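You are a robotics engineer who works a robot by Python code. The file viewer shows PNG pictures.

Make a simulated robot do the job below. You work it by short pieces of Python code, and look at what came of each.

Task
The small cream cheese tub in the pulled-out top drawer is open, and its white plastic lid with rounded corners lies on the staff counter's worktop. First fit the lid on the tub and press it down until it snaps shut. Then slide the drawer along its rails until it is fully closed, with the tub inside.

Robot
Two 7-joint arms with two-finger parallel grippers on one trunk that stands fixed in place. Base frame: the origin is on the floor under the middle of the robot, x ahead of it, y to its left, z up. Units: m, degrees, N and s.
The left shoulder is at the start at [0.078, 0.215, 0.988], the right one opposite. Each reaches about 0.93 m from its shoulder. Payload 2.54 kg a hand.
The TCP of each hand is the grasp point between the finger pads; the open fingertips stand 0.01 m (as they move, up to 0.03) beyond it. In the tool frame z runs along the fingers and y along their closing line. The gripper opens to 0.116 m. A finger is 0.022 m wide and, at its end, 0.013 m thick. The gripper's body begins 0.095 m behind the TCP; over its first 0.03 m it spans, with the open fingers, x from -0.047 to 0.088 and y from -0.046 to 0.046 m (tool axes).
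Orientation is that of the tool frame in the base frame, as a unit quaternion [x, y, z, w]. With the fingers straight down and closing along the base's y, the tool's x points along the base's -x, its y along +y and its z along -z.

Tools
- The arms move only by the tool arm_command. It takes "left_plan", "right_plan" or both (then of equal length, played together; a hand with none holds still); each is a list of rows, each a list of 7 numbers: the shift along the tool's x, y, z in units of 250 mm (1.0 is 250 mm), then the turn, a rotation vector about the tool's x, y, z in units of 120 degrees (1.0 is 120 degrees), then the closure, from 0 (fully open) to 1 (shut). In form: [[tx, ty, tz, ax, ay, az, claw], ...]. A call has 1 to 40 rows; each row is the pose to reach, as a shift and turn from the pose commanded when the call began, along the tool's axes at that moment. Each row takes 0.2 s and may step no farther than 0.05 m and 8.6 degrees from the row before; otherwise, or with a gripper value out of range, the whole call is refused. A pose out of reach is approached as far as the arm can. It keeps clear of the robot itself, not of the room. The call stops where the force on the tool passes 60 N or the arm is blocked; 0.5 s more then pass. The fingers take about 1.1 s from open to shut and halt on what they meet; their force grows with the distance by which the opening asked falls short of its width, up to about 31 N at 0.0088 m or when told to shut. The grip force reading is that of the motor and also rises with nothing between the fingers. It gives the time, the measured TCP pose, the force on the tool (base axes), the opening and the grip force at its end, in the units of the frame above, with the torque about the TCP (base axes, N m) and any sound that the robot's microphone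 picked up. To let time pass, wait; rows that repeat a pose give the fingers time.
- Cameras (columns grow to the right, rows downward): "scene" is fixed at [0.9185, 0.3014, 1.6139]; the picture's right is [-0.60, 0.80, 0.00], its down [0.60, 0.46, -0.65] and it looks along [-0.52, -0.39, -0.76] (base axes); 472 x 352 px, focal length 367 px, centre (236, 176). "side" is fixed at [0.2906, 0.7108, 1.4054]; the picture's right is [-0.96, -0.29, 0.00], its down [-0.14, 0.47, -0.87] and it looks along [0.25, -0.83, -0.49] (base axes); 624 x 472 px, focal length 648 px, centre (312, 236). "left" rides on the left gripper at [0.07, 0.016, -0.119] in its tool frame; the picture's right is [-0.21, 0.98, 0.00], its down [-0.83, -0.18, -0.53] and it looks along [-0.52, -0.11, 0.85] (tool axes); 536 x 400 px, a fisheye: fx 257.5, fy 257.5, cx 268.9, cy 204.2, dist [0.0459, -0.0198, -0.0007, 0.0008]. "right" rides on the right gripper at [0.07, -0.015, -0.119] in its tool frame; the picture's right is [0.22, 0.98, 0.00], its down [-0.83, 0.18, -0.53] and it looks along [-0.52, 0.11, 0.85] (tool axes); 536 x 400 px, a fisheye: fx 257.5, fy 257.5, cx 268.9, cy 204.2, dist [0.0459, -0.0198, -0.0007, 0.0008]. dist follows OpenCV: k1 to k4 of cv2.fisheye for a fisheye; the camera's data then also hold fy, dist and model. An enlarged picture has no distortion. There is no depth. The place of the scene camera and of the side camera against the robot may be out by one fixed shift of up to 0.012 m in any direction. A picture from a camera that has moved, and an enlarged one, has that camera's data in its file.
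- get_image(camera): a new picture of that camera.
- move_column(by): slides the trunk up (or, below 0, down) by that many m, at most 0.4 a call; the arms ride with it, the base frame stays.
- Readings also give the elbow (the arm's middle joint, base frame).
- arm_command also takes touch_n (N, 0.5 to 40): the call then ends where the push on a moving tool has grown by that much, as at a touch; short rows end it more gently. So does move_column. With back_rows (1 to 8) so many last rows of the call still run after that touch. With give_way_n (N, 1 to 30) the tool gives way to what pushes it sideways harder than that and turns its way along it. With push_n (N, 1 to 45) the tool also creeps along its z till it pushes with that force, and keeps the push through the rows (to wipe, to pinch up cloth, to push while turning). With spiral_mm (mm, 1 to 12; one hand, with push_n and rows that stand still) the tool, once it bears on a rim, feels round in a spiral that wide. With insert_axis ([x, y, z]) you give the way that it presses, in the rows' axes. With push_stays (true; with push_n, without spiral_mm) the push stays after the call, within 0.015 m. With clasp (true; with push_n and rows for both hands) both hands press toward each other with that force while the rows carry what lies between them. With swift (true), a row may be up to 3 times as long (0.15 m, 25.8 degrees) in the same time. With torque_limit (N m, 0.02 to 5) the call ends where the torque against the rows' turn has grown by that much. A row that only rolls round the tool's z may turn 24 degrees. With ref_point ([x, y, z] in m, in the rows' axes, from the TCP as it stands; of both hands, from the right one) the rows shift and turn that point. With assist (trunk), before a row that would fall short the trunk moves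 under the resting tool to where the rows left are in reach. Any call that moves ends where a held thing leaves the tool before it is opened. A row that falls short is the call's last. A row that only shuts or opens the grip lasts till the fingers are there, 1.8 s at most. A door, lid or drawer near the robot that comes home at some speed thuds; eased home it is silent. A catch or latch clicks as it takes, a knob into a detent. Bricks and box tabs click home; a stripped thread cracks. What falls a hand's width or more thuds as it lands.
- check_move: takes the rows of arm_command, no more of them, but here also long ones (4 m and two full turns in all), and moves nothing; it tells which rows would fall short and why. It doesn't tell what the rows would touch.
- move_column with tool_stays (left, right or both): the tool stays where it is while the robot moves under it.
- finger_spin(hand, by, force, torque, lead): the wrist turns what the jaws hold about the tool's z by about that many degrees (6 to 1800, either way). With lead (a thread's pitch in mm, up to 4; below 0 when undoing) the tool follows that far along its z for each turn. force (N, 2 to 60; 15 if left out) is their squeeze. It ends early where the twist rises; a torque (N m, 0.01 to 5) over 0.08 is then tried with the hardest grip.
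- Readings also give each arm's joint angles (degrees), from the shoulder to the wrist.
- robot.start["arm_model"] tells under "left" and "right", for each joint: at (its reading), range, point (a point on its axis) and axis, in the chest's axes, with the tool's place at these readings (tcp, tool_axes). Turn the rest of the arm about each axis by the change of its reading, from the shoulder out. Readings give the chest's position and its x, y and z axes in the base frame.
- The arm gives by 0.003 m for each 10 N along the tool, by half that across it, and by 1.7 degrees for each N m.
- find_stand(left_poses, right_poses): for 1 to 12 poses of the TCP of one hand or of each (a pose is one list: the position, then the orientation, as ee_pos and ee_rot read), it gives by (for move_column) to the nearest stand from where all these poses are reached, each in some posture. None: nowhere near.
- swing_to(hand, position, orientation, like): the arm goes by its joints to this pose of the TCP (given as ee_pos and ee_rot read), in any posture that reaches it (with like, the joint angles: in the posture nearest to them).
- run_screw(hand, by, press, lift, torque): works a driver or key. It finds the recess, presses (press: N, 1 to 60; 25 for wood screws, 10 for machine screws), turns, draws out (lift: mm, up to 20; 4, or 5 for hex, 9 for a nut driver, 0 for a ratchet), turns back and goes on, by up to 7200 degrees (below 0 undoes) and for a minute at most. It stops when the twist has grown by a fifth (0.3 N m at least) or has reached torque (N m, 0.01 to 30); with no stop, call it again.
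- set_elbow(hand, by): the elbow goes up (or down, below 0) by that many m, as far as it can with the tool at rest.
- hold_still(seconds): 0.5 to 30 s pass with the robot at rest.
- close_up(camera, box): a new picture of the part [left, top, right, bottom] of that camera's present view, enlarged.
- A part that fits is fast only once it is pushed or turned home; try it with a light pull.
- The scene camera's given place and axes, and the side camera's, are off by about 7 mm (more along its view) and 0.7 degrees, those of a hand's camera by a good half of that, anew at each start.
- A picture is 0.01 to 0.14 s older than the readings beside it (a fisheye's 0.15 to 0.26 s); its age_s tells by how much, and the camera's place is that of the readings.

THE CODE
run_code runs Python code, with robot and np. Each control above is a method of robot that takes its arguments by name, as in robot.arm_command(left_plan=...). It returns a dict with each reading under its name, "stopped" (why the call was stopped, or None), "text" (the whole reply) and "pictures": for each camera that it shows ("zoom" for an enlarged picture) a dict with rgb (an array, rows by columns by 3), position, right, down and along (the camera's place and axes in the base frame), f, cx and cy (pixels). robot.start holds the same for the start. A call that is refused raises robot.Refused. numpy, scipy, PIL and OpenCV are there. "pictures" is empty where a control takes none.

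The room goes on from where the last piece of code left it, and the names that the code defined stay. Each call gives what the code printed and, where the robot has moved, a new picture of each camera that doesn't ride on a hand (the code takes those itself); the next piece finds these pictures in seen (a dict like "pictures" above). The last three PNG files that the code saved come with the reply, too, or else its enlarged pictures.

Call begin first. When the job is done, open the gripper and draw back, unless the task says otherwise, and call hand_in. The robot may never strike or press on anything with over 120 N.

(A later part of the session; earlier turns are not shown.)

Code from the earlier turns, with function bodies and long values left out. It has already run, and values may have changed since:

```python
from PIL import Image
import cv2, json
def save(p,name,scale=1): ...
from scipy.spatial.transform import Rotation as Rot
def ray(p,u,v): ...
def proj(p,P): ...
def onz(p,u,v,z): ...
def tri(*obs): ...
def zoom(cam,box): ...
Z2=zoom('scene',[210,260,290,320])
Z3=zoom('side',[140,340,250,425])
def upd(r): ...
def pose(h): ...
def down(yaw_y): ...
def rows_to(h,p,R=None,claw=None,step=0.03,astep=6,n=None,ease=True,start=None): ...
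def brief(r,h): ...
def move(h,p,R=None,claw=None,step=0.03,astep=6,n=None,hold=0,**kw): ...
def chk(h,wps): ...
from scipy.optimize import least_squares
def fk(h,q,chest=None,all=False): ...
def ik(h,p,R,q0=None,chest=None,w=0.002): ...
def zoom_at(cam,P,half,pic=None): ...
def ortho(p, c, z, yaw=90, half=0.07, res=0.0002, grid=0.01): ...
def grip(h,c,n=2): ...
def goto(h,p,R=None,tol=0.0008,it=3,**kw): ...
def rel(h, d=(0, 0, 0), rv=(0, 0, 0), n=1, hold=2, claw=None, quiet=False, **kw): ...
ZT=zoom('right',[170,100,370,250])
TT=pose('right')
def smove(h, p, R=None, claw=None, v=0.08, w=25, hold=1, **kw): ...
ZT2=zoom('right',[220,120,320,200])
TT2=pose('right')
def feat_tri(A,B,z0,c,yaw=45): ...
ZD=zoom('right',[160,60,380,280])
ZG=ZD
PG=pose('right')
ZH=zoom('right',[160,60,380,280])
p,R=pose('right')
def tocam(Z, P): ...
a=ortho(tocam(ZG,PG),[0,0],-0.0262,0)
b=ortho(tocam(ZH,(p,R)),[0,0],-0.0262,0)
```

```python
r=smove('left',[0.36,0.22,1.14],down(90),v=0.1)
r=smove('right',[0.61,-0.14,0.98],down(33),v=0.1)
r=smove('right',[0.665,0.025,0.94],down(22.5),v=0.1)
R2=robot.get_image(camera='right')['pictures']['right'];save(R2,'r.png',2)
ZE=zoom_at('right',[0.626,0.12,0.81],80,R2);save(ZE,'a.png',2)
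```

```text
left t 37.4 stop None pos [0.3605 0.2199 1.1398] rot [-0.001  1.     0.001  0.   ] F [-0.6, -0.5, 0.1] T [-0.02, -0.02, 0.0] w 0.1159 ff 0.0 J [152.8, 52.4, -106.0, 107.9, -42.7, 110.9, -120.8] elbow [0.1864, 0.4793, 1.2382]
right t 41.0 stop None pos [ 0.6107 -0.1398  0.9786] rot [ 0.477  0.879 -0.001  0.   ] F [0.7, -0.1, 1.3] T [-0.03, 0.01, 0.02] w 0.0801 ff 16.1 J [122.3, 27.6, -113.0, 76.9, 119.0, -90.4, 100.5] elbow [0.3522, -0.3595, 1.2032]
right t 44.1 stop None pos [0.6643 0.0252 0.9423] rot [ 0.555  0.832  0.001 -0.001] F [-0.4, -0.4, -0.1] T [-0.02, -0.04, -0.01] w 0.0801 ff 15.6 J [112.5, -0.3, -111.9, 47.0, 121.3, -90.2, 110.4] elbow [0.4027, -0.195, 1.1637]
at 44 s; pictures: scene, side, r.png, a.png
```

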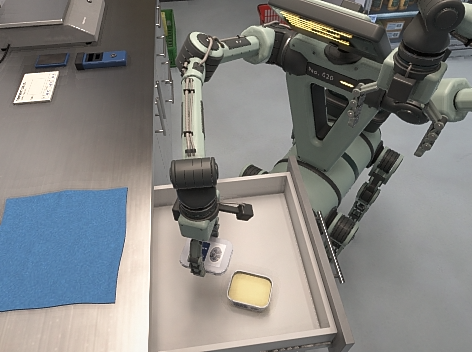

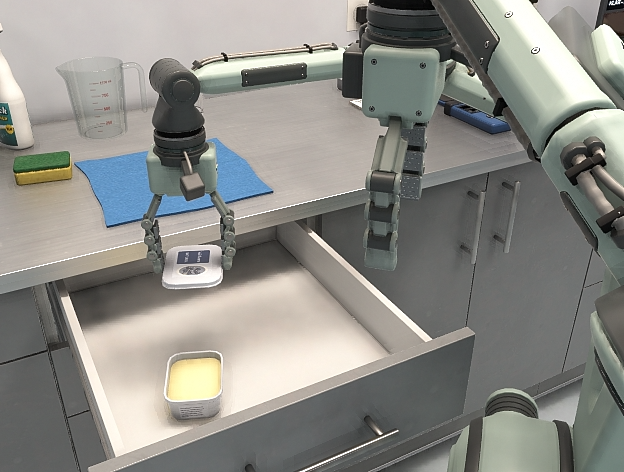

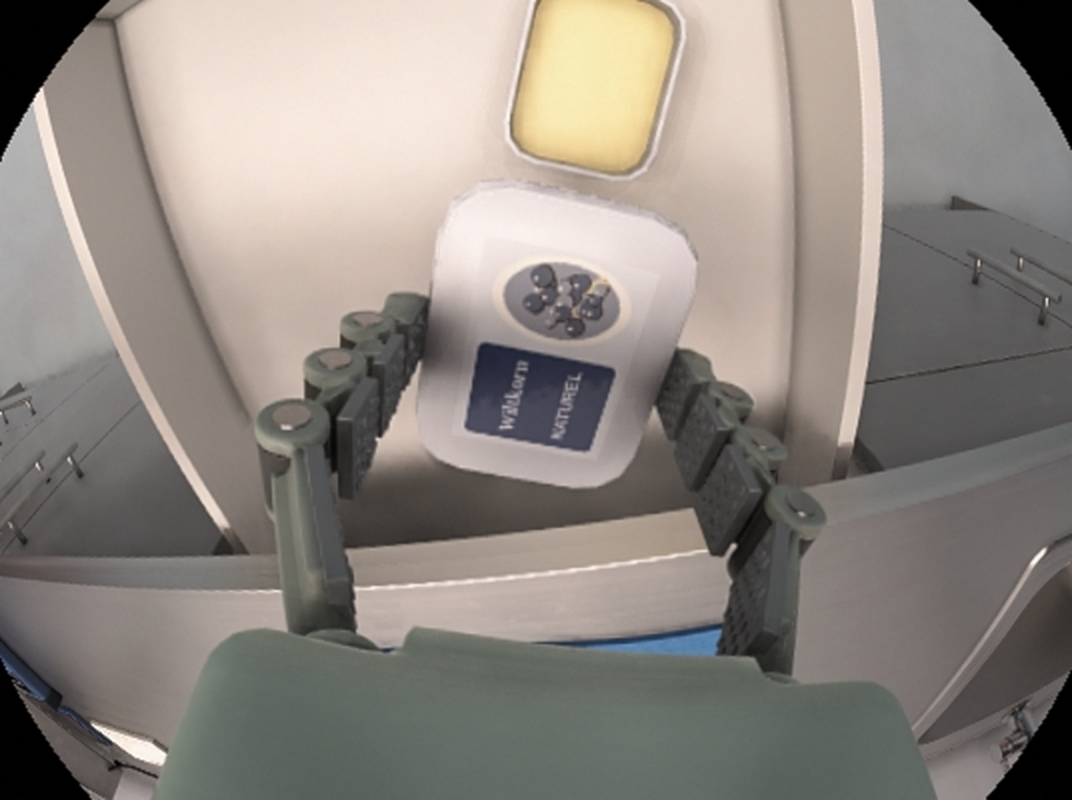

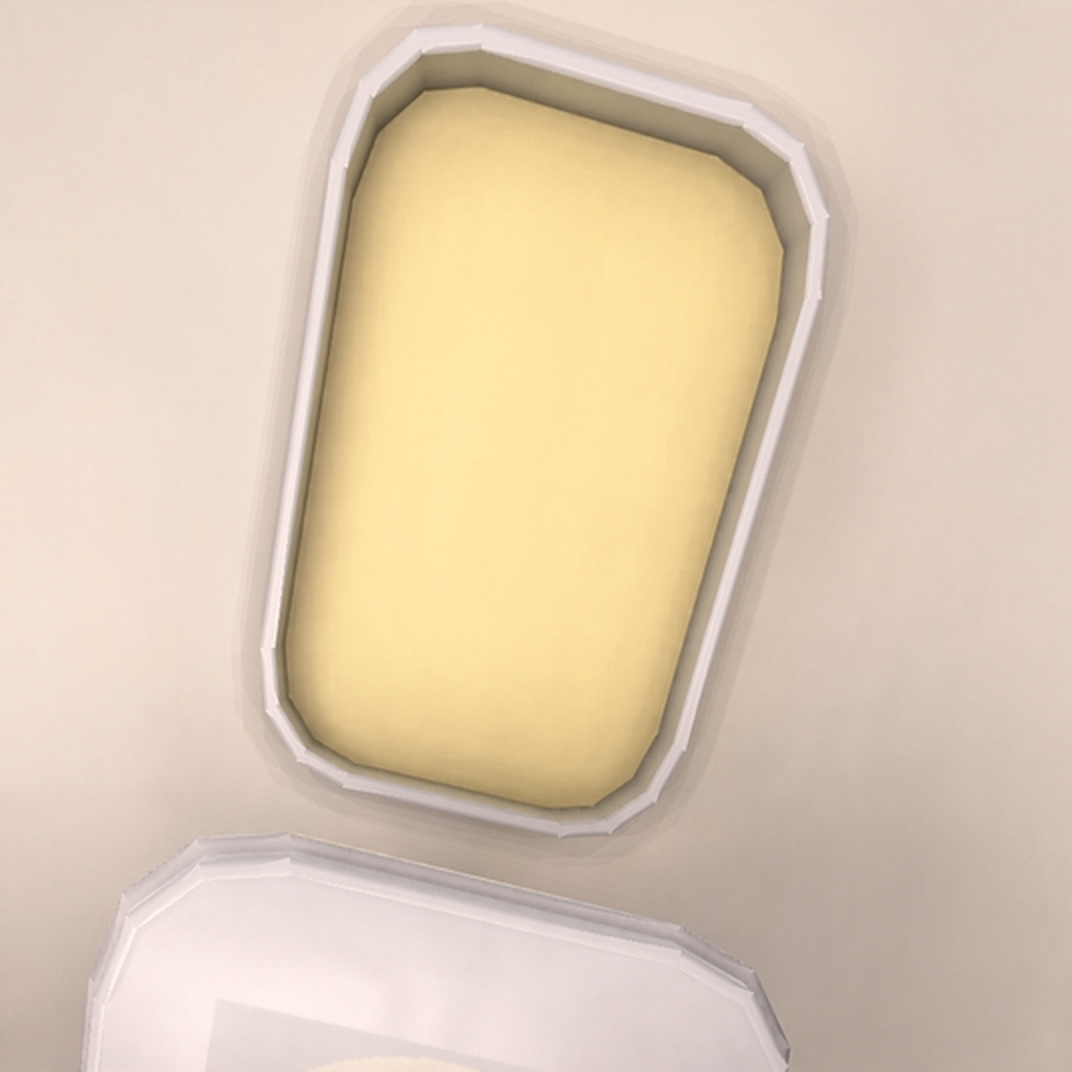

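```python
VE=np.array([(483,26),(417,28),(362,79),(333,158),(262,648),(267,710),(299,761),(346,787),(561,836),(612,832),(657,801),(686,750),(821,297),(828,217),(803,147),(750,104)])/2
for z in (0.79,0.80,0.81,0.82):
    P=np.array([onz(ZE,u,v,z) for u,v in VE]);print(z,P.mean(0),cv2.minAreaRect((P[:,:2]*1000).astype(np.float32)))
r=smove('right',[0.668,0.022,0.875],down(22.5),v=0.05)
ZF=zoom('right',[215,0,385,120]);save(ZF,'a.png',2)
save(np.hstack([ortho(ZE,[0.627,0.122],0.805,22.5),ortho(ZF,[0.627,0.122],0.805,22.5)]),'b.png')
```

```text
0.79 [0.6339 0.1187 0.79  ] ((633.7911376953125, 118.6530990600586), (78.09962463378906, 100.48172760009766), 23.48412322998047)
0.8 [0.6334 0.1175 0.8   ] ((633.3563842773438, 117.41957092285156), (75.2198715209961, 96.77664947509766), 23.48413848876953)
0.81 [0.633  0.1162 0.81  ] ((632.9215698242188, 116.1860122680664), (72.34012603759766, 93.0715560913086), 23.484155654907227)
0.82 [0.6326 0.115  0.82  ] ((632.4867553710938, 114.9525146484375), (69.46031188964844, 89.3664779663086), 23.484134674072266)
right t 46.6 stop None pos [0.6678 0.0217 0.8753] rot [ 0.558  0.83   0.003 -0.001] F [1.0, 0.3, -0.1] T [0.03, -0.03, 0.0] w 0.0801 ff 15.4 J [108.0, 1.3, -114.5, 51.5, 119.2, -83.4, 112.4] elbow [0.4126, -0.2052, 1.1362]
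at 47 s; pictures: scene, side, a.png, b.png
```

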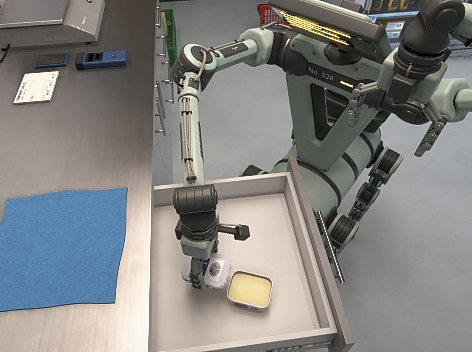

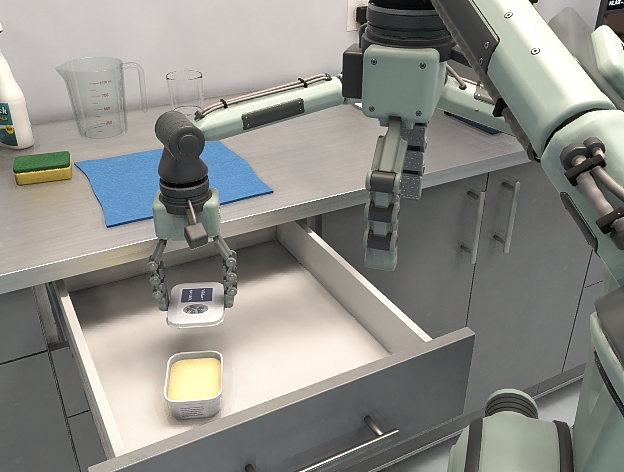

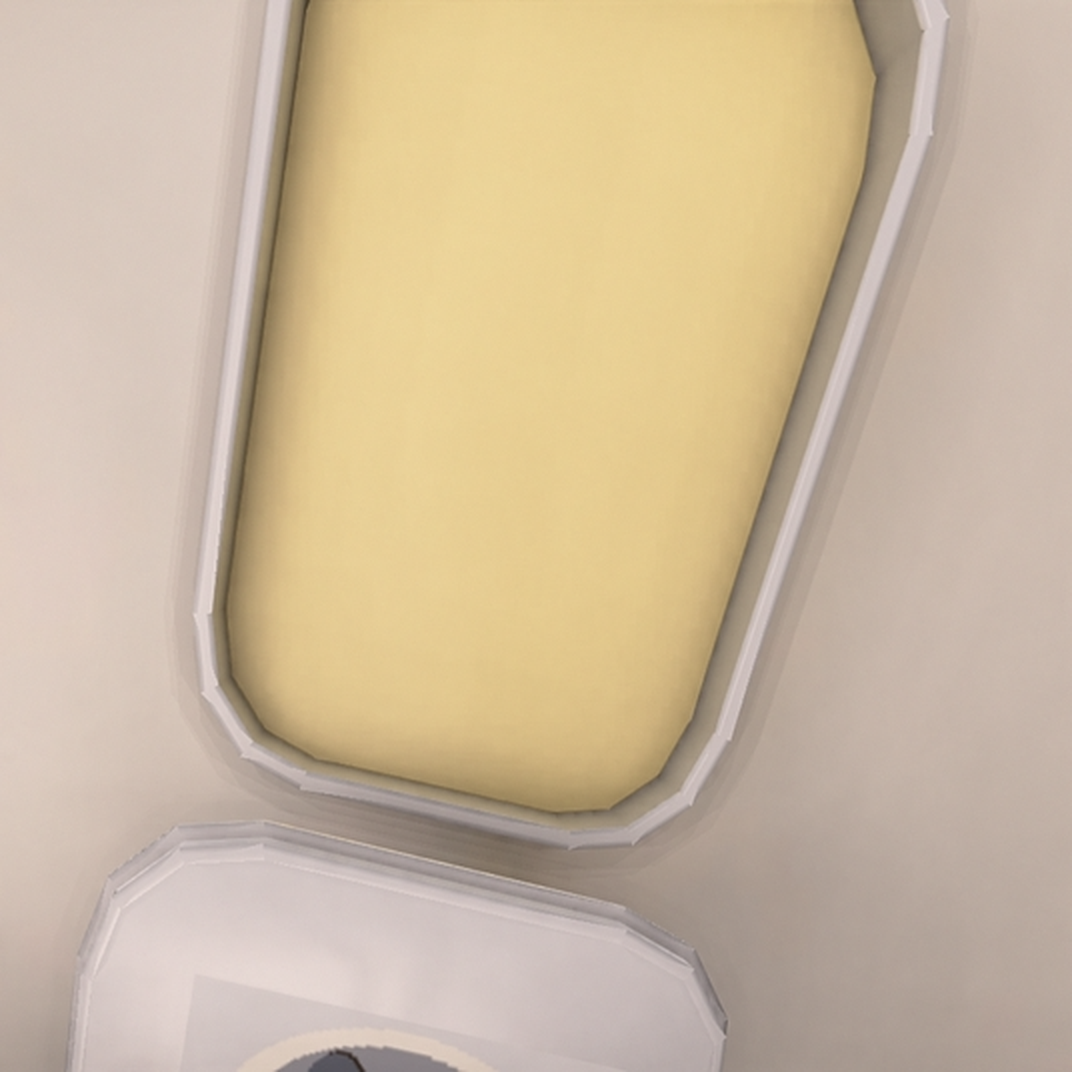

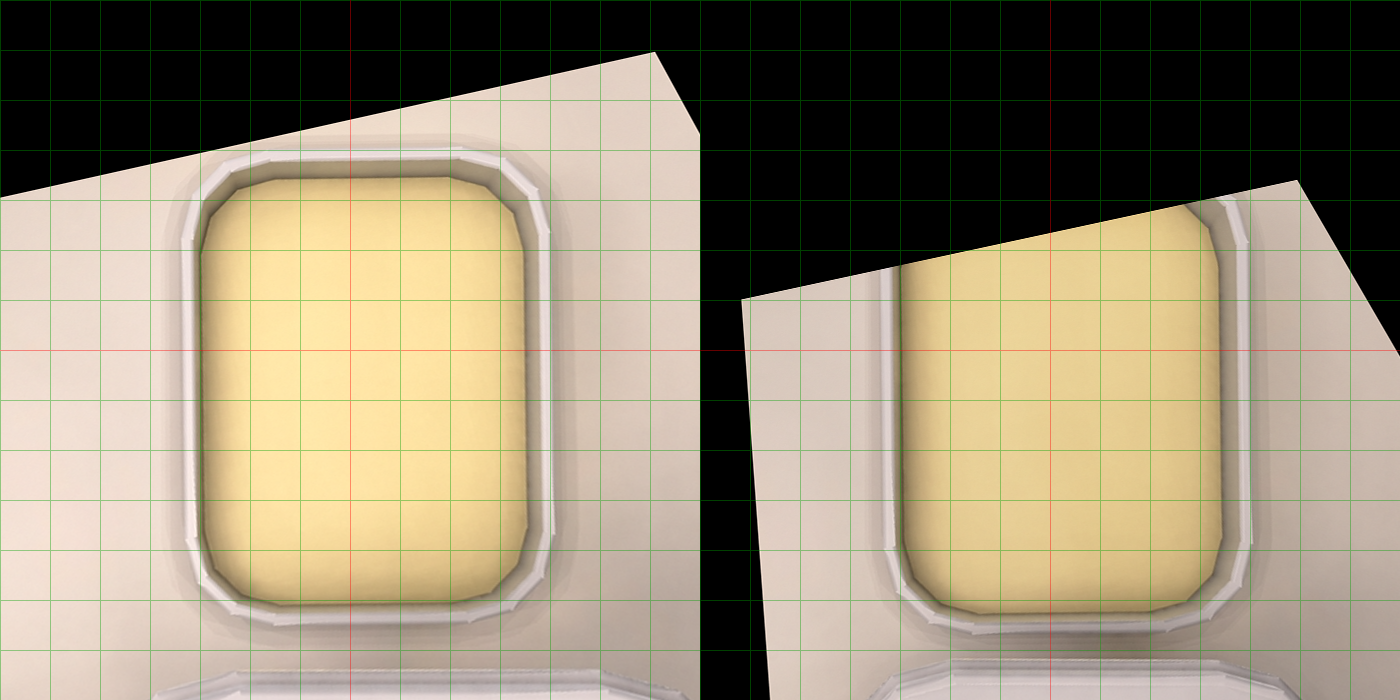

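```python
r=smove('right',[0.6307,0.1126,0.872],down(23.5),v=0.06)
r=smove('right',[0.6307,0.1126,0.851],down(23.5),v=0.02,hold=3)
def views():
    a=zoom('right',[170,60,390,280]);b=zoom('scene',[205,250,295,318]);c=zoom('side',[138,335,250,420])
    return a,b,c
VA=views()
save(VA[0],'a.png',2);save(VA[1],'b.png',2);save(VA[2],'c.png',1.6)
```

```text
right t 49.6 stop None pos [0.6312 0.1121 0.8705] rot [0.547 0.837 0.    0.   ] F [1.1, 0.0, -1.0] T [0.0, -0.01, 0.01] w 0.0801 ff 16.3 J [108.3, -8.9, -114.3, 48.6, 121.5, -83.0, 117.9] elbow [0.4059, -0.1425, 1.1342]
right t 51.9 stop None pos [0.6328 0.1135 0.8511] rot [0.547 0.837 0.    0.   ] F [1.0, -0.6, -0.1] T [-0.02, -0.01, 0.0] w 0.0801 ff 15.8 J [106.4, -9.1, -114.6, 48.6, 120.3, -81.6, 118.2] elbow [0.4085, -0.138, 1.1257]
at 52 s; pictures: scene, side, a.png, b.png, c.png
```

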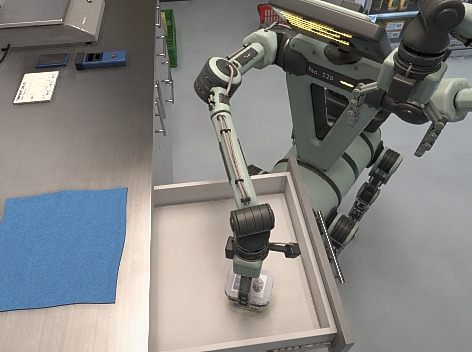

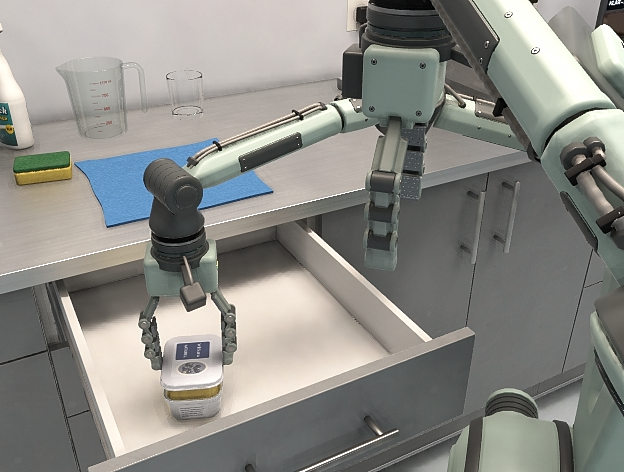

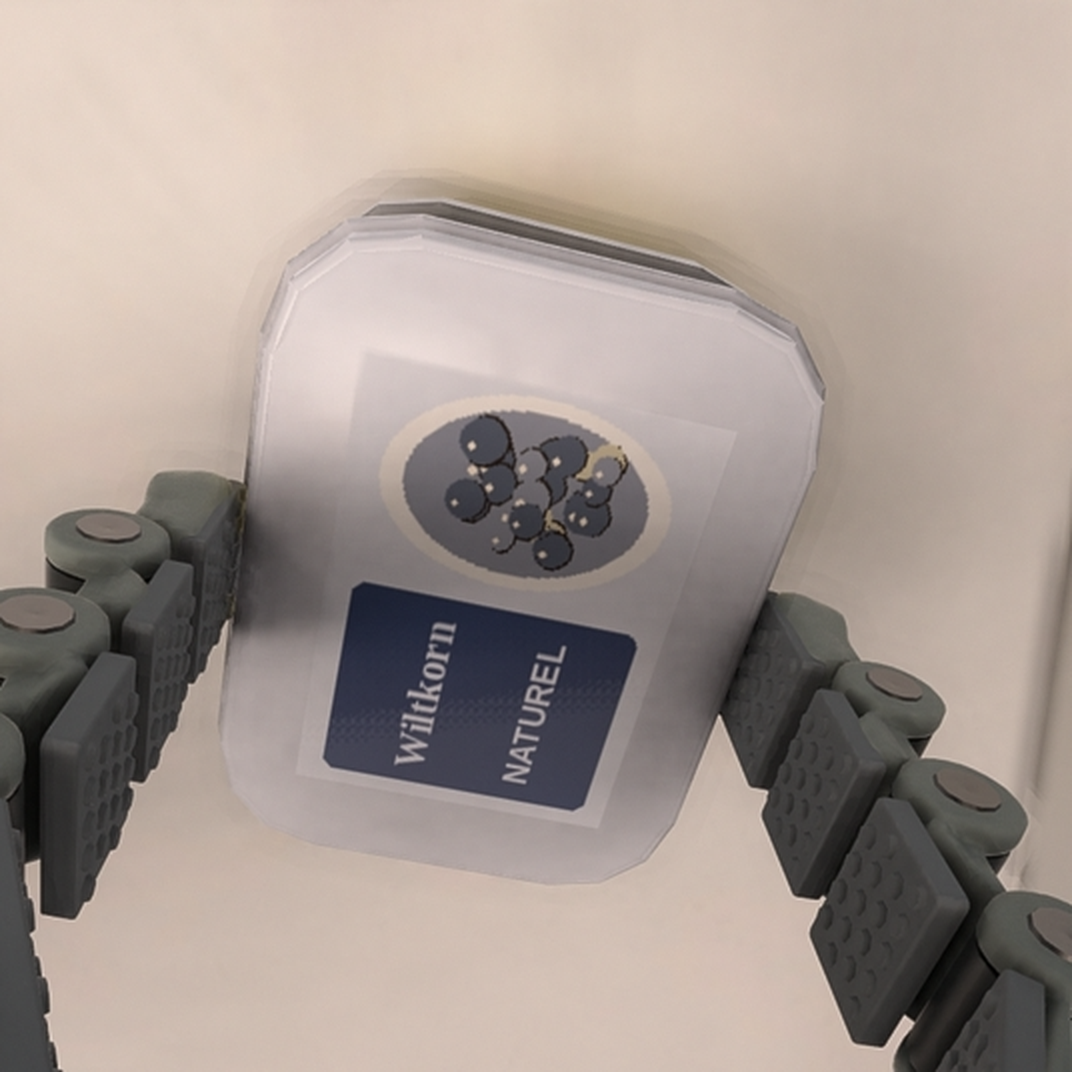

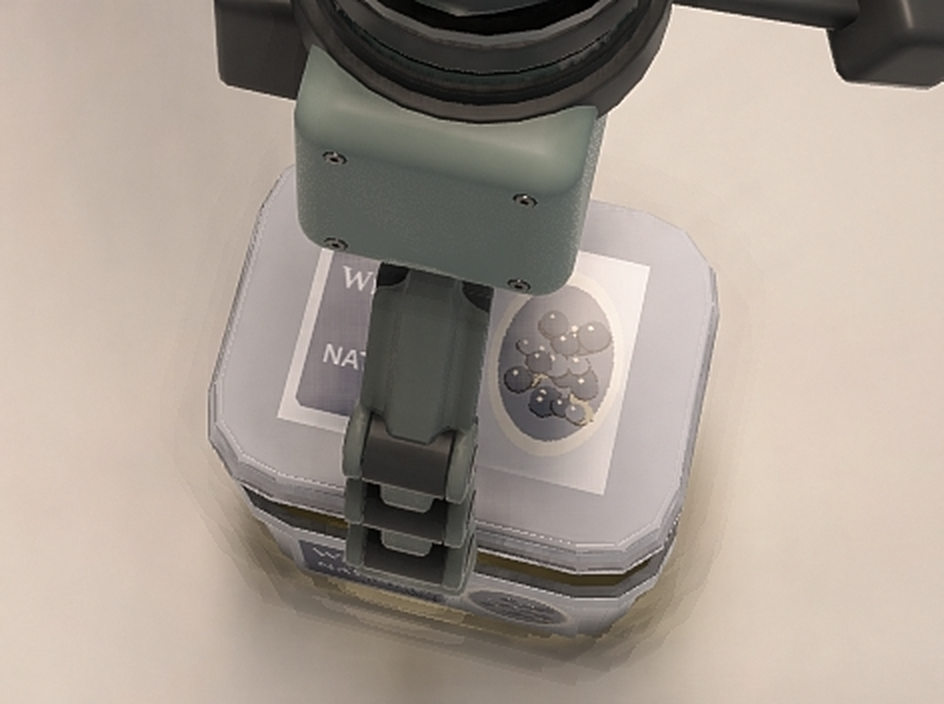

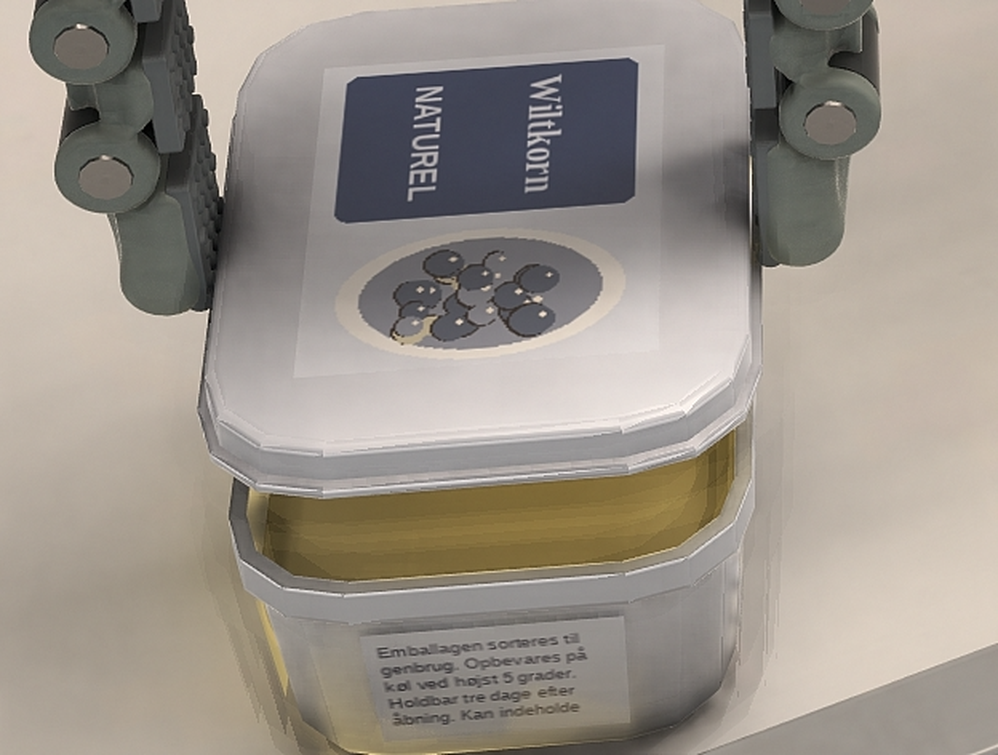

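```python
P=np.array([onz(ZE,u,v,0.804) for u,v in VE])[:,:2];c=P.mean(0)
a=np.radians(23.48);E=np.array([[np.cos(a),np.sin(a)],[-np.sin(a),np.cos(a)]])
Q=(P-c)@E.T
A=np.abs(Q);q=(A[0:4]+A[7:3:-1]+A[8:12]+A[15:11:-1])/4
RIM=np.sign(Q)*np.vstack([q,q[::-1],q,q[::-1]]);print(RIM*1000)
def place(M,x,y,z,yaw):
    a=np.radians(yaw);E=np.array([[np.cos(a),np.sin(a)],[-np.sin(a),np.cos(a)]])
    return np.c_[M@E+[x,y],np.full(len(M),z)]
def fit(pic,M,uv,z,x0=(0.63,0.118,23.5),nearest=False):
    uv=np.array(uv,float)
    def f(s):
        pr=proj(pic,place(M,s[0],s[1],z,s[2]))
        if nearest:
            i=np.argmin(((uv[:,None]-pr[None])**2).sum(2),1);pr=pr[i]
        return (pr-uv).ravel()
    s=least_squares(f,x0,x_scale=[.001,.001,1]);return s.x,np.sqrt(np.mean(s.fun**2))
def draw(pic,polys,scale=2):
    im=np.array(Image.fromarray(pic['rgb'].astype(np.uint8)).resize((int(pic['rgb'].shape[1]*scale),int(pic['rgb'].shape[0]*scale)),Image.LANCZOS))
    for Pw,col in polys:
        uv=(proj(pic,Pw)*scale-0.5)*16
        cv2.polylines(im,[uv.round().astype(np.int32)],True,col,1,cv2.LINE_AA,4)
    return im
zt=0.812
ts=[(180,60),(162,61),(141,71),(131,91),(102,193),(104,211),(117,230),(303,281),(326,278),(341,264),(370,148),(369,127),(357,107),(335,96)][1:]
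td=[(236,69),(203,79),(174,97),(160,122),(139,298),(146,322),(174,339),(212,343),(391,325),(428,317),(456,300),(467,275),(467,97),(457,75),(432,62),(394,59)]
c_s=np.mean([onz(Z2,u,v,zt) for u,v in [(162,61),(326,278)]],0);c_d=np.mean([onz(Z3,u,v,zt) for u,v in td],0)
TS,e1=fit(Z2,RIM,ts,zt,(c_s[0],c_s[1],23),True);TD,e2=fit(Z3,RIM,td,zt,(c_d[0],c_d[1],23),True)
print(TS,e1,TD,e2)
save(np.hstack([draw(Z2,[(place(RIM,TS[0],TS[1],zt,TS[2]),(255,0,0))],2),]),'a.png')
save(draw(Z3,[(place(RIM,TD[0],TD[1],zt,TD[2]),(255,0,0))],2),'b.png')
LAB=np.array([[1,-1],[-1,-1],[1,1],[-1,1]])*[0.0262,0.0354]
ld=np.array([(324,68),(664,45),(294,378),(660,350)])/1.6
ls=np.array([(277,417),(604,494),(650,267)])/2
for dz in (0.016,0.018,0.020,0.022,0.024):
    a,ea=fit(VA[2],LAB,ld,zt+dz);b,eb=fit(VA[1],LAB[[0,2,3]],ls,zt+dz)
    print(dz,'side',(a-TD)*[1000,1000,1],round(ea,2),'scene',(b-TS)*[1000,1000,1],round(eb,2))
```

```text
[[-19.3959  47.6295]
 [-28.1966  45.2799]
 [-34.6098  38.925 ]
 [-36.9808  30.3194]
 [-36.9808 -30.3194]
 [-34.6098 -38.925 ]
 [-28.1966 -45.2799]
 [-19.3959 -47.6295]
 [ 19.3959 -47.6295]
 [ 28.1966 -45.2799]
 [ 34.6098 -38.925 ]
 [ 36.9808 -30.3194]
 [ 36.9808  30.3194]
 [ 34.6098  38.925 ]
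 [ 28.1966  45.2799]
 [ 19.3959  47.6295]]
[ 0.6197  0.1164 23.7361] 3.194885301565159 [ 0.6356  0.1157 23.4315] 3.987781879653848
0.016 side [  8.1109 -14.0829   0.2709] 1.83 scene [-3.1427 -5.8723 -0.3102] 0.7
0.018 side [  6.8964 -11.9936   0.2772] 1.5 scene [-2.3881 -5.4257 -0.3076] 0.53
0.02 side [ 5.6819 -9.9044  0.2835] 1.18 scene [-1.6336 -4.9791 -0.3049] 0.35
0.022 side [ 4.4675 -7.8154  0.2899] 0.89 scene [-0.8791 -4.5326 -0.3023] 0.18
0.024 side [ 3.2532 -5.7264  0.2963] 0.67 scene [-0.1246 -4.086  -0.2997] 0.02
at 52 s; pictures: a.png, b.png
```

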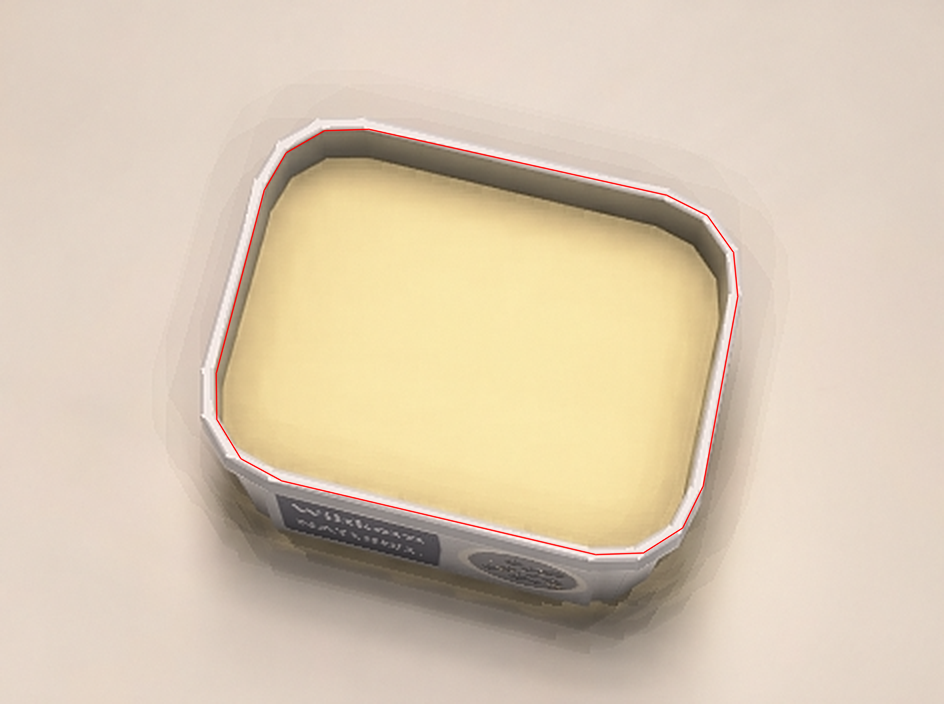

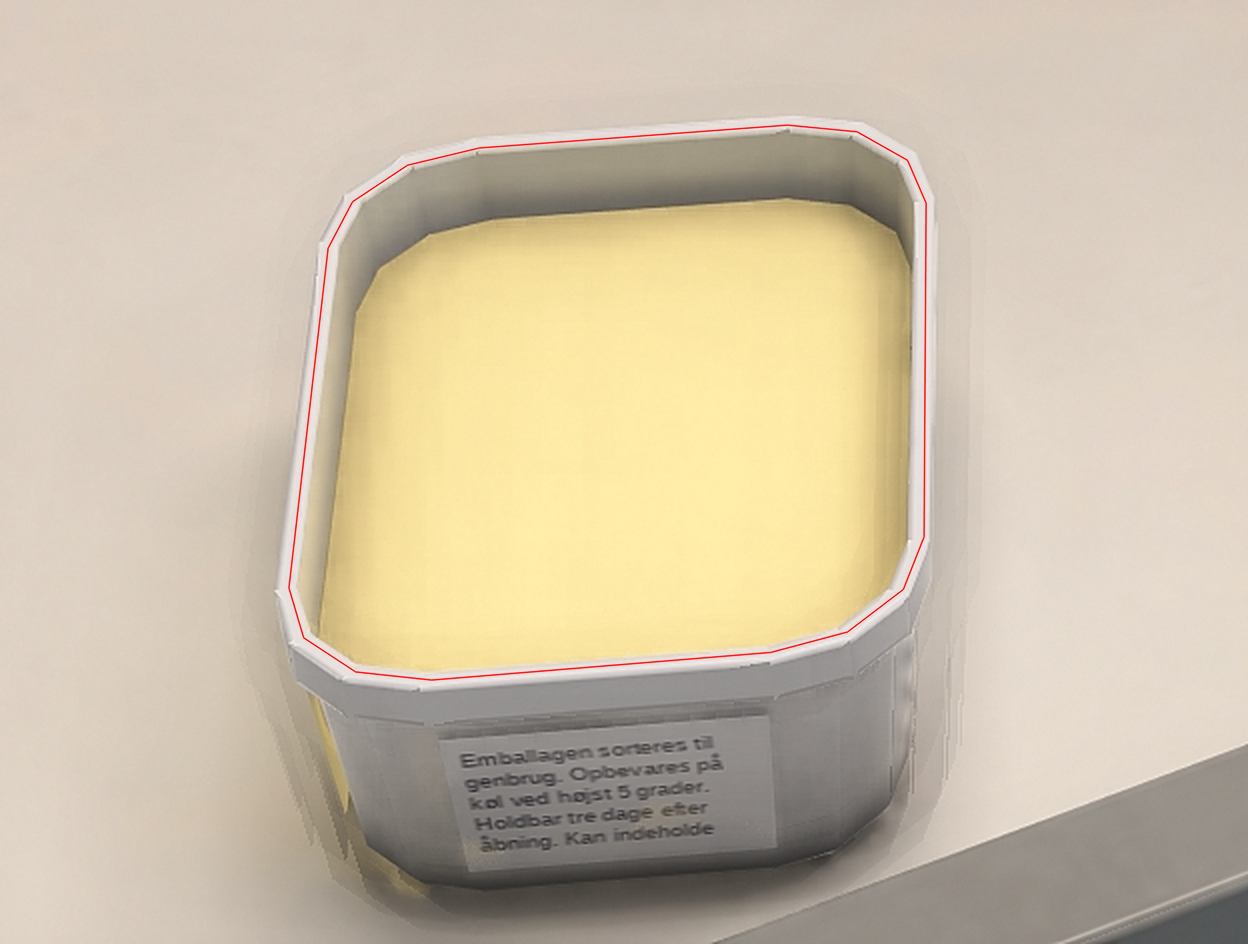

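```python
ts=np.array([(363,121),(320,121),(280,144),(257,181),(204,371),(202,417),(228,461),(272,485),(595,560),(644,557),(684,531),(706,488),(740,296),(737,249),(712,210),(668,189)])/2
td=np.array([(477,138),(404,156),(346,195),(320,243),(276,591),(291,644),(349,682),(430,690),(775,663),(853,641),(911,597),(931,540),(934,199),(914,151),(863,122),(788,115)])/2
zt=0.812
for sc in (1.0,1.01,1.02,1.03,1.04):
    TS_,e1=fit(Z2,RIM*sc,ts,zt,TS,True);TD_,e2=fit(Z3,RIM*sc,td,zt,TD,True);print(sc,TS_,e1,TD_,e2)
RIM2=RIM*1.025
TS,e1=fit(Z2,RIM2,ts,zt,TS,True);TD,e2=fit(Z3,RIM2,td,zt,TD,True)
def offs(V,ld,ls,dzs):
    for dz in dzs:
        a,ea=fit(V[2],LAB,ld,zt+dz);b,eb=fit(V[1],LAB[[0,2,3]],ls,zt+dz)
        print(round(dz,4),'side',(a-TD)*[1000,1000,1],round(ea,2),'scene',(b-TS)*[1000,1000,1],round(eb,2))
offs(VA,ld,ls,np.arange(0.022,0.032,0.001))
```

```text
1.0 [ 0.6199  0.1156 23.454 ] 2.8489993368837876 [ 0.6357  0.1159 23.3249] 3.791487499075358
1.01 [ 0.6198  0.1156 23.4546] 1.9698825762635002 [ 0.6357  0.1158 23.3432] 2.647823789016526
1.02 [ 0.6198  0.1156 23.4552] 1.154720596296397 [ 0.6357  0.1157 23.3613] 1.6019664806737257
1.03 [ 0.6198  0.1155 23.4558] 0.6894335608386362 [ 0.6358  0.1156 23.3794] 1.019725736286234
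1.04 [ 0.6197  0.1155 23.4564] 1.1427784373870455 [ 0.6358  0.1155 23.3973] 1.5588656302713133
0.022 side [ 4.3614 -7.7364  0.351 ] 0.89 scene [-0.9188 -3.678  -0.0218] 0.18
0.023 side [ 3.7543 -6.6919  0.3542] 0.76 scene [-0.5416 -3.4547 -0.0204] 0.1
0.024 side [ 3.1471 -5.6475  0.3574] 0.67 scene [-0.1643 -3.2314 -0.0191] 0.02
0.025 side [ 2.5399 -4.6031  0.3606] 0.61 scene [ 0.2129 -3.0081 -0.0178] 0.08
0.026 side [ 1.9328 -3.5587  0.3638] 0.6 scene [ 0.5901 -2.7849 -0.0165] 0.16
0.027 side [ 1.3256 -2.5143  0.367 ] 0.64 scene [ 0.9674 -2.5616 -0.0152] 0.25
0.028 side [ 0.7185 -1.4699  0.3703] 0.73 scene [ 1.3446 -2.3384 -0.0138] 0.34
0.029 side [ 0.1114 -0.4256  0.3735] 0.85 scene [ 1.7218 -2.1151 -0.0125] 0.43
0.03 side [-0.4957  0.6187  0.3767] 0.99 scene [ 2.099  -1.8919 -0.0112] 0.51
0.031 side [-1.1028  1.6629  0.38  ] 1.15 scene [ 2.4762 -1.6686 -0.0099] 0.6
0.032 side [-1.7098  2.7071  0.3833] 1.31 scene [ 2.8534 -1.4454 -0.0085] 0.69
at 52 s; pictures: none, as the robot has not moved
```

```python
RIM2=RIM*1.03
r=rel('right',(-0.0009,0.0021,-0.015),n=6,hold=4)
VB=views()
def track(A,B,uv,box):
    a=cv2.cvtColor(A['rgb'].astype(np.uint8),cv2.COLOR_RGB2GRAY).astype(np.float32);b=cv2.cvtColor(B['rgb'].astype(np.uint8),cv2.COLOR_RGB2GRAY).astype(np.float32)
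    x0,y0,x1,y1=box;t=a[y0:y1,x0:x1]
    m=cv2.matchTemplate(b,t,cv2.TM_CCOEFF_NORMED);_,mx,_,loc=cv2.minMaxLoc(m)
    W=np.array([[1,0,loc[0]],[0,1,loc[1]]],np.float32)
    cc,W=cv2.findTransformECC(t,b,W,cv2.MOTION_AFFINE,(3,200,1e-6),None,3)
    return (np.c_[uv-[x0,y0],np.ones(len(uv))]@W.T),cc
ld2,c1=track(VA[2],VB[2],ld,(200,30,405,230));ls2,c2=track(VA[1],VB[1],ls,(245,150,315,235))
print(ld2*1.6,c1,ls2*2,c2)
offs(VB,ld2,ls2,np.arange(0.009,0.016,0.001))
save(VB[0],'a.png',2);save(VB[1],'b.png',2);save(VB[2],'c.png',1.6)
```

```text
right t 54.0 None [0.6305 0.1147 0.8363] [0.547 0.837 0.    0.   ] F [-0.14, 0.01, -0.05] T [0.02, -0.02, 0.0] w 0.0801 ff 16.5 []
[[338.7407 152.7284]
 [676.0817 129.3275]
 [309.963  466.5124]
 [673.0903 438.0414]] 0.9991322900241878 [[286.4421 444.2963]
 [607.8385 520.4803]
 [653.6782 296.4555]] 0.9969559575191794
0.009 side [ 1.4616 -3.8849  0.3621] 0.61 scene [-1.4935 -1.984  -0.1064] 0.18
0.01 side [ 0.8729 -2.8701  0.3652] 0.58 scene [-1.1217 -1.7665 -0.1052] 0.26
0.011 side [ 0.2841 -1.8554  0.3683] 0.61 scene [-0.75  -1.549 -0.104] 0.34
0.012 side [-0.3046 -0.8407  0.3715] 0.68 scene [-0.3782 -1.3315 -0.1027] 0.42
0.013 side [-0.8934  0.174   0.3746] 0.79 scene [-0.0064 -1.114  -0.1015] 0.5
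0.014 side [-1.4821  1.1886  0.3777] 0.92 scene [ 0.3653 -0.8965 -0.1002] 0.59
0.015 side [-2.0708  2.2032  0.3808] 1.07 scene [ 0.7371 -0.679  -0.099 ] 0.67
0.016 side [-2.6595  3.2178  0.384 ] 1.23 scene [ 1.1088 -0.4616 -0.0977] 0.76
at 54 s; pictures: scene, side, a.png, b.png, c.png
```

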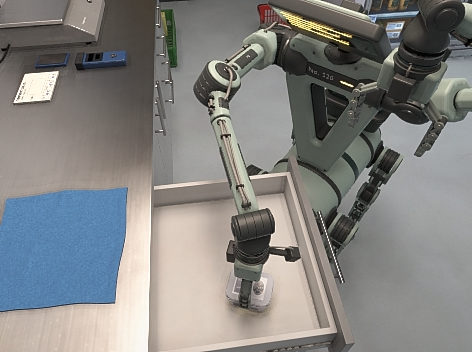

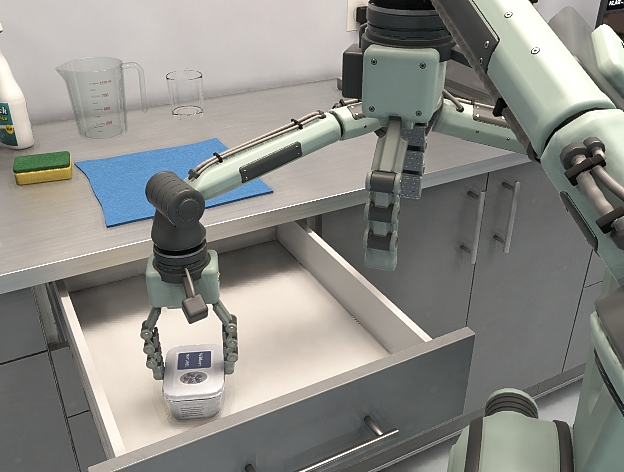

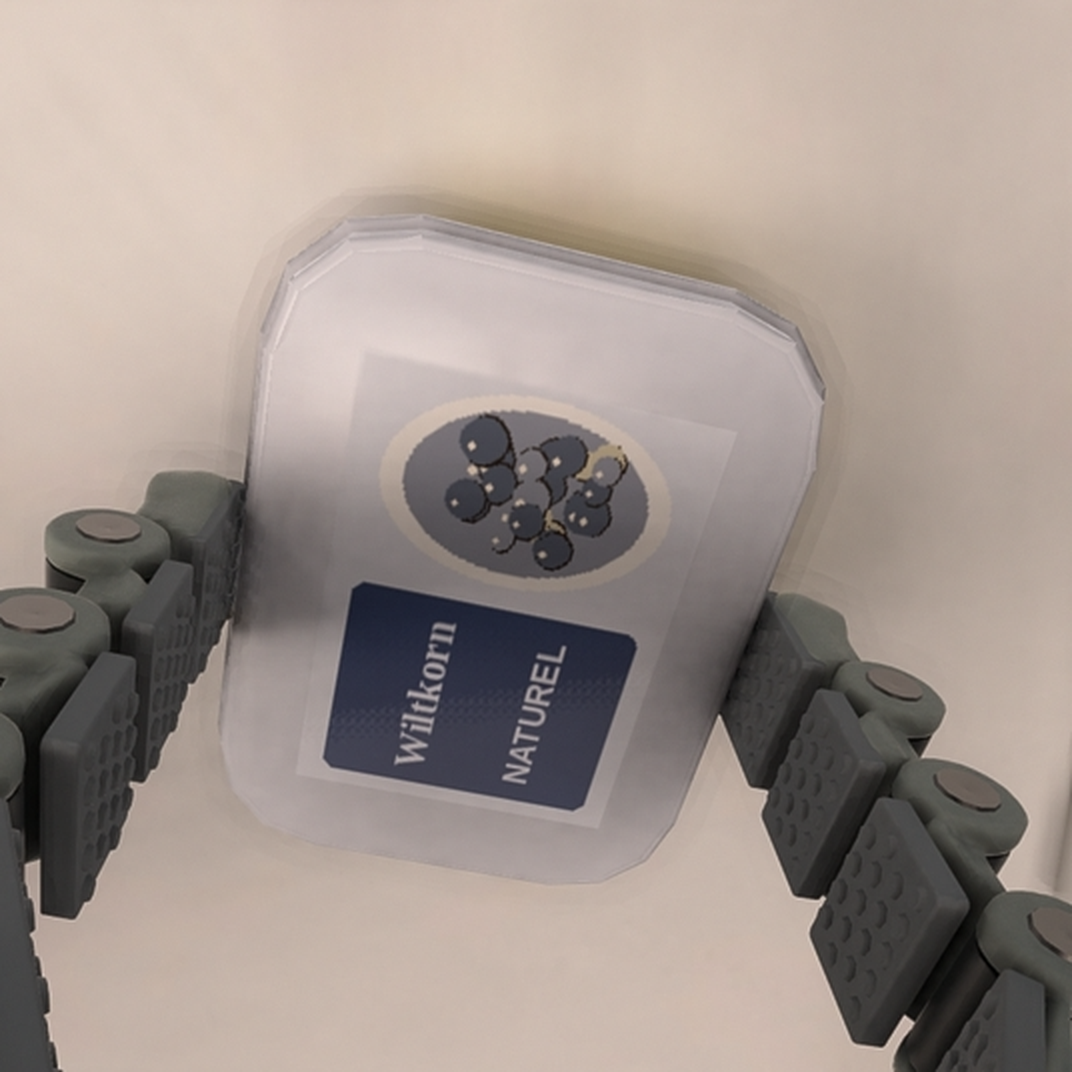

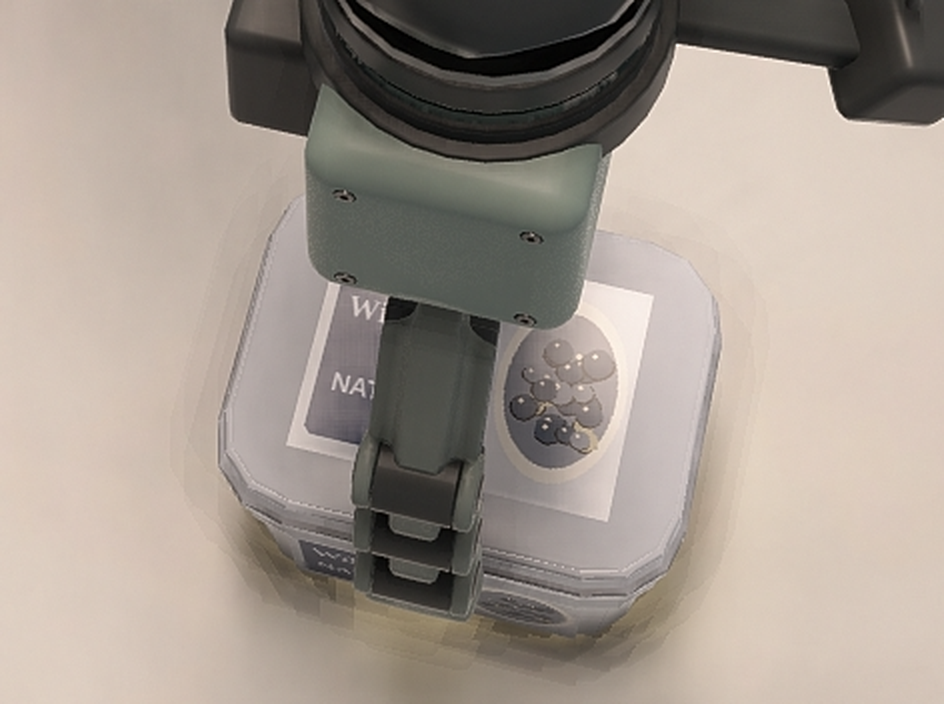

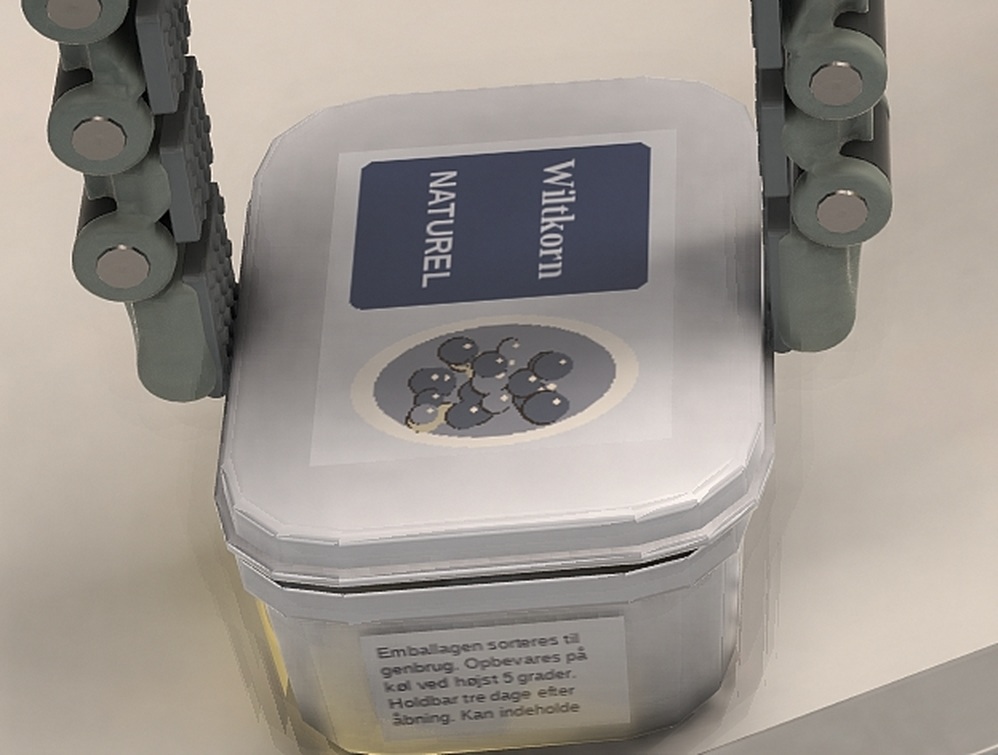

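```python
r=rel('right',(0.0003,0.0010,-0.001),n=2,hold=3)
def meas(dzs):
    V=views()
    l2,c1=track(VA[2],V[2],ld,(200,30,405,230));s2,c2=track(VA[1],V[1],ls,(245,150,315,235))
    def f(dz):
        a,_=fit(V[2],LAB,l2,zt+dz[0]);b,_=fit(V[1],LAB[[0,2,3]],s2,zt+dz[0]);return ((a-TD)-(b-TS))[:2]*1000
    dz=least_squares(f,[0.008],x_scale=0.001,diff_step=0.01).x[0]
    offs(V,l2,s2,[dz]);print('cc',c1,c2)
    return V
V=meas(None)
r=rel('right',(0,0,-0.012),n=12,hold=0,touch_n=4);print(r['text'])
V=meas(None)
save(V[0],'a.png',1.5);save(V[1],'b.png',2);save(V[2],'c.png',1.6)
```

```text
right t 55.1 None [0.6305 0.1156 0.8361] [0.547 0.837 0.    0.   ] F [0.19, 0.17, -0.21] T [-0.01, 0.01, -0.02] w 0.0801 ff 15.3 []
0.0119 side [-0.7987 -0.1859  0.3713] 0.68 scene [-1.056  -0.4959 -0.0959] 0.53
cc 0.9991123558360219 0.9967318463246246
right t 58.2 stopped in row 12 (right hand): the force on the tool changed by as mu [0.6308 0.1159 0.8261] [ 0.548  0.836  0.001 -0.001] F [-0.8, -0.9, 0.9] T [0.03, 0.05, 0.02] w 0.0801 ff 15.9 []
clock: 58.2
left_ee_pos: [0.3604, 0.2199, 1.1398]
left_ee_rot: [-0.001, 1.0, 0.001, 0.0]
left_force: [0.7, 0.5, 0.1]
left_torque: [-0.01, 0.02, 0.01]
left_gripper_width: 0.1159
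left_finger_force: 0.0
left_joint angles: [152.7, 52.3, -105.9, 107.7, -42.7, 111.1, -120.8]
left_elbow: [0.1897, 0.4799, 1.24]
right_ee_pos: [0.6308, 0.1159, 0.8261]
right_ee_rot: [0.548, 0.836, 0.001, -0.001]
right_force: [-0.8, -0.9, 0.9]
right_torque: [0.03, 0.05, 0.02]
right_gripper_width: 0.0801
right_finger_force: 15.9
right_joint angles: [104.0, -9.2, -114.9, 49.1, 118.7, -79.7, 118.9]
right_elbow: [0.4119, -0.1405, 1.1107]
right joints allow a turn about the tool's z of: [60.0, -290.0]
trunk travel left (down, up): [-0.274, 0.015]
chest position: [0.0473, 0.0015, 1.0377]
chest axes: [[1.0, 0.0, 0.0001], [0.0, 1.0, 0.0], [-0.0001, 0.0, 1.0]]
stopped in row 12 (right hand): the force on the tool changed by as much as was asked; the commanded pose now lies on the row's line, as far along as the tool got
0.0019 side [-0.242   0.1794  0.3637] 0.66 scene [-0.4899 -0.1203  0.2016] 0.6
cc 0.9986822644959 0.994984017433395
at 58 s; pictures: scene, side, a.png, b.png, c.png
```

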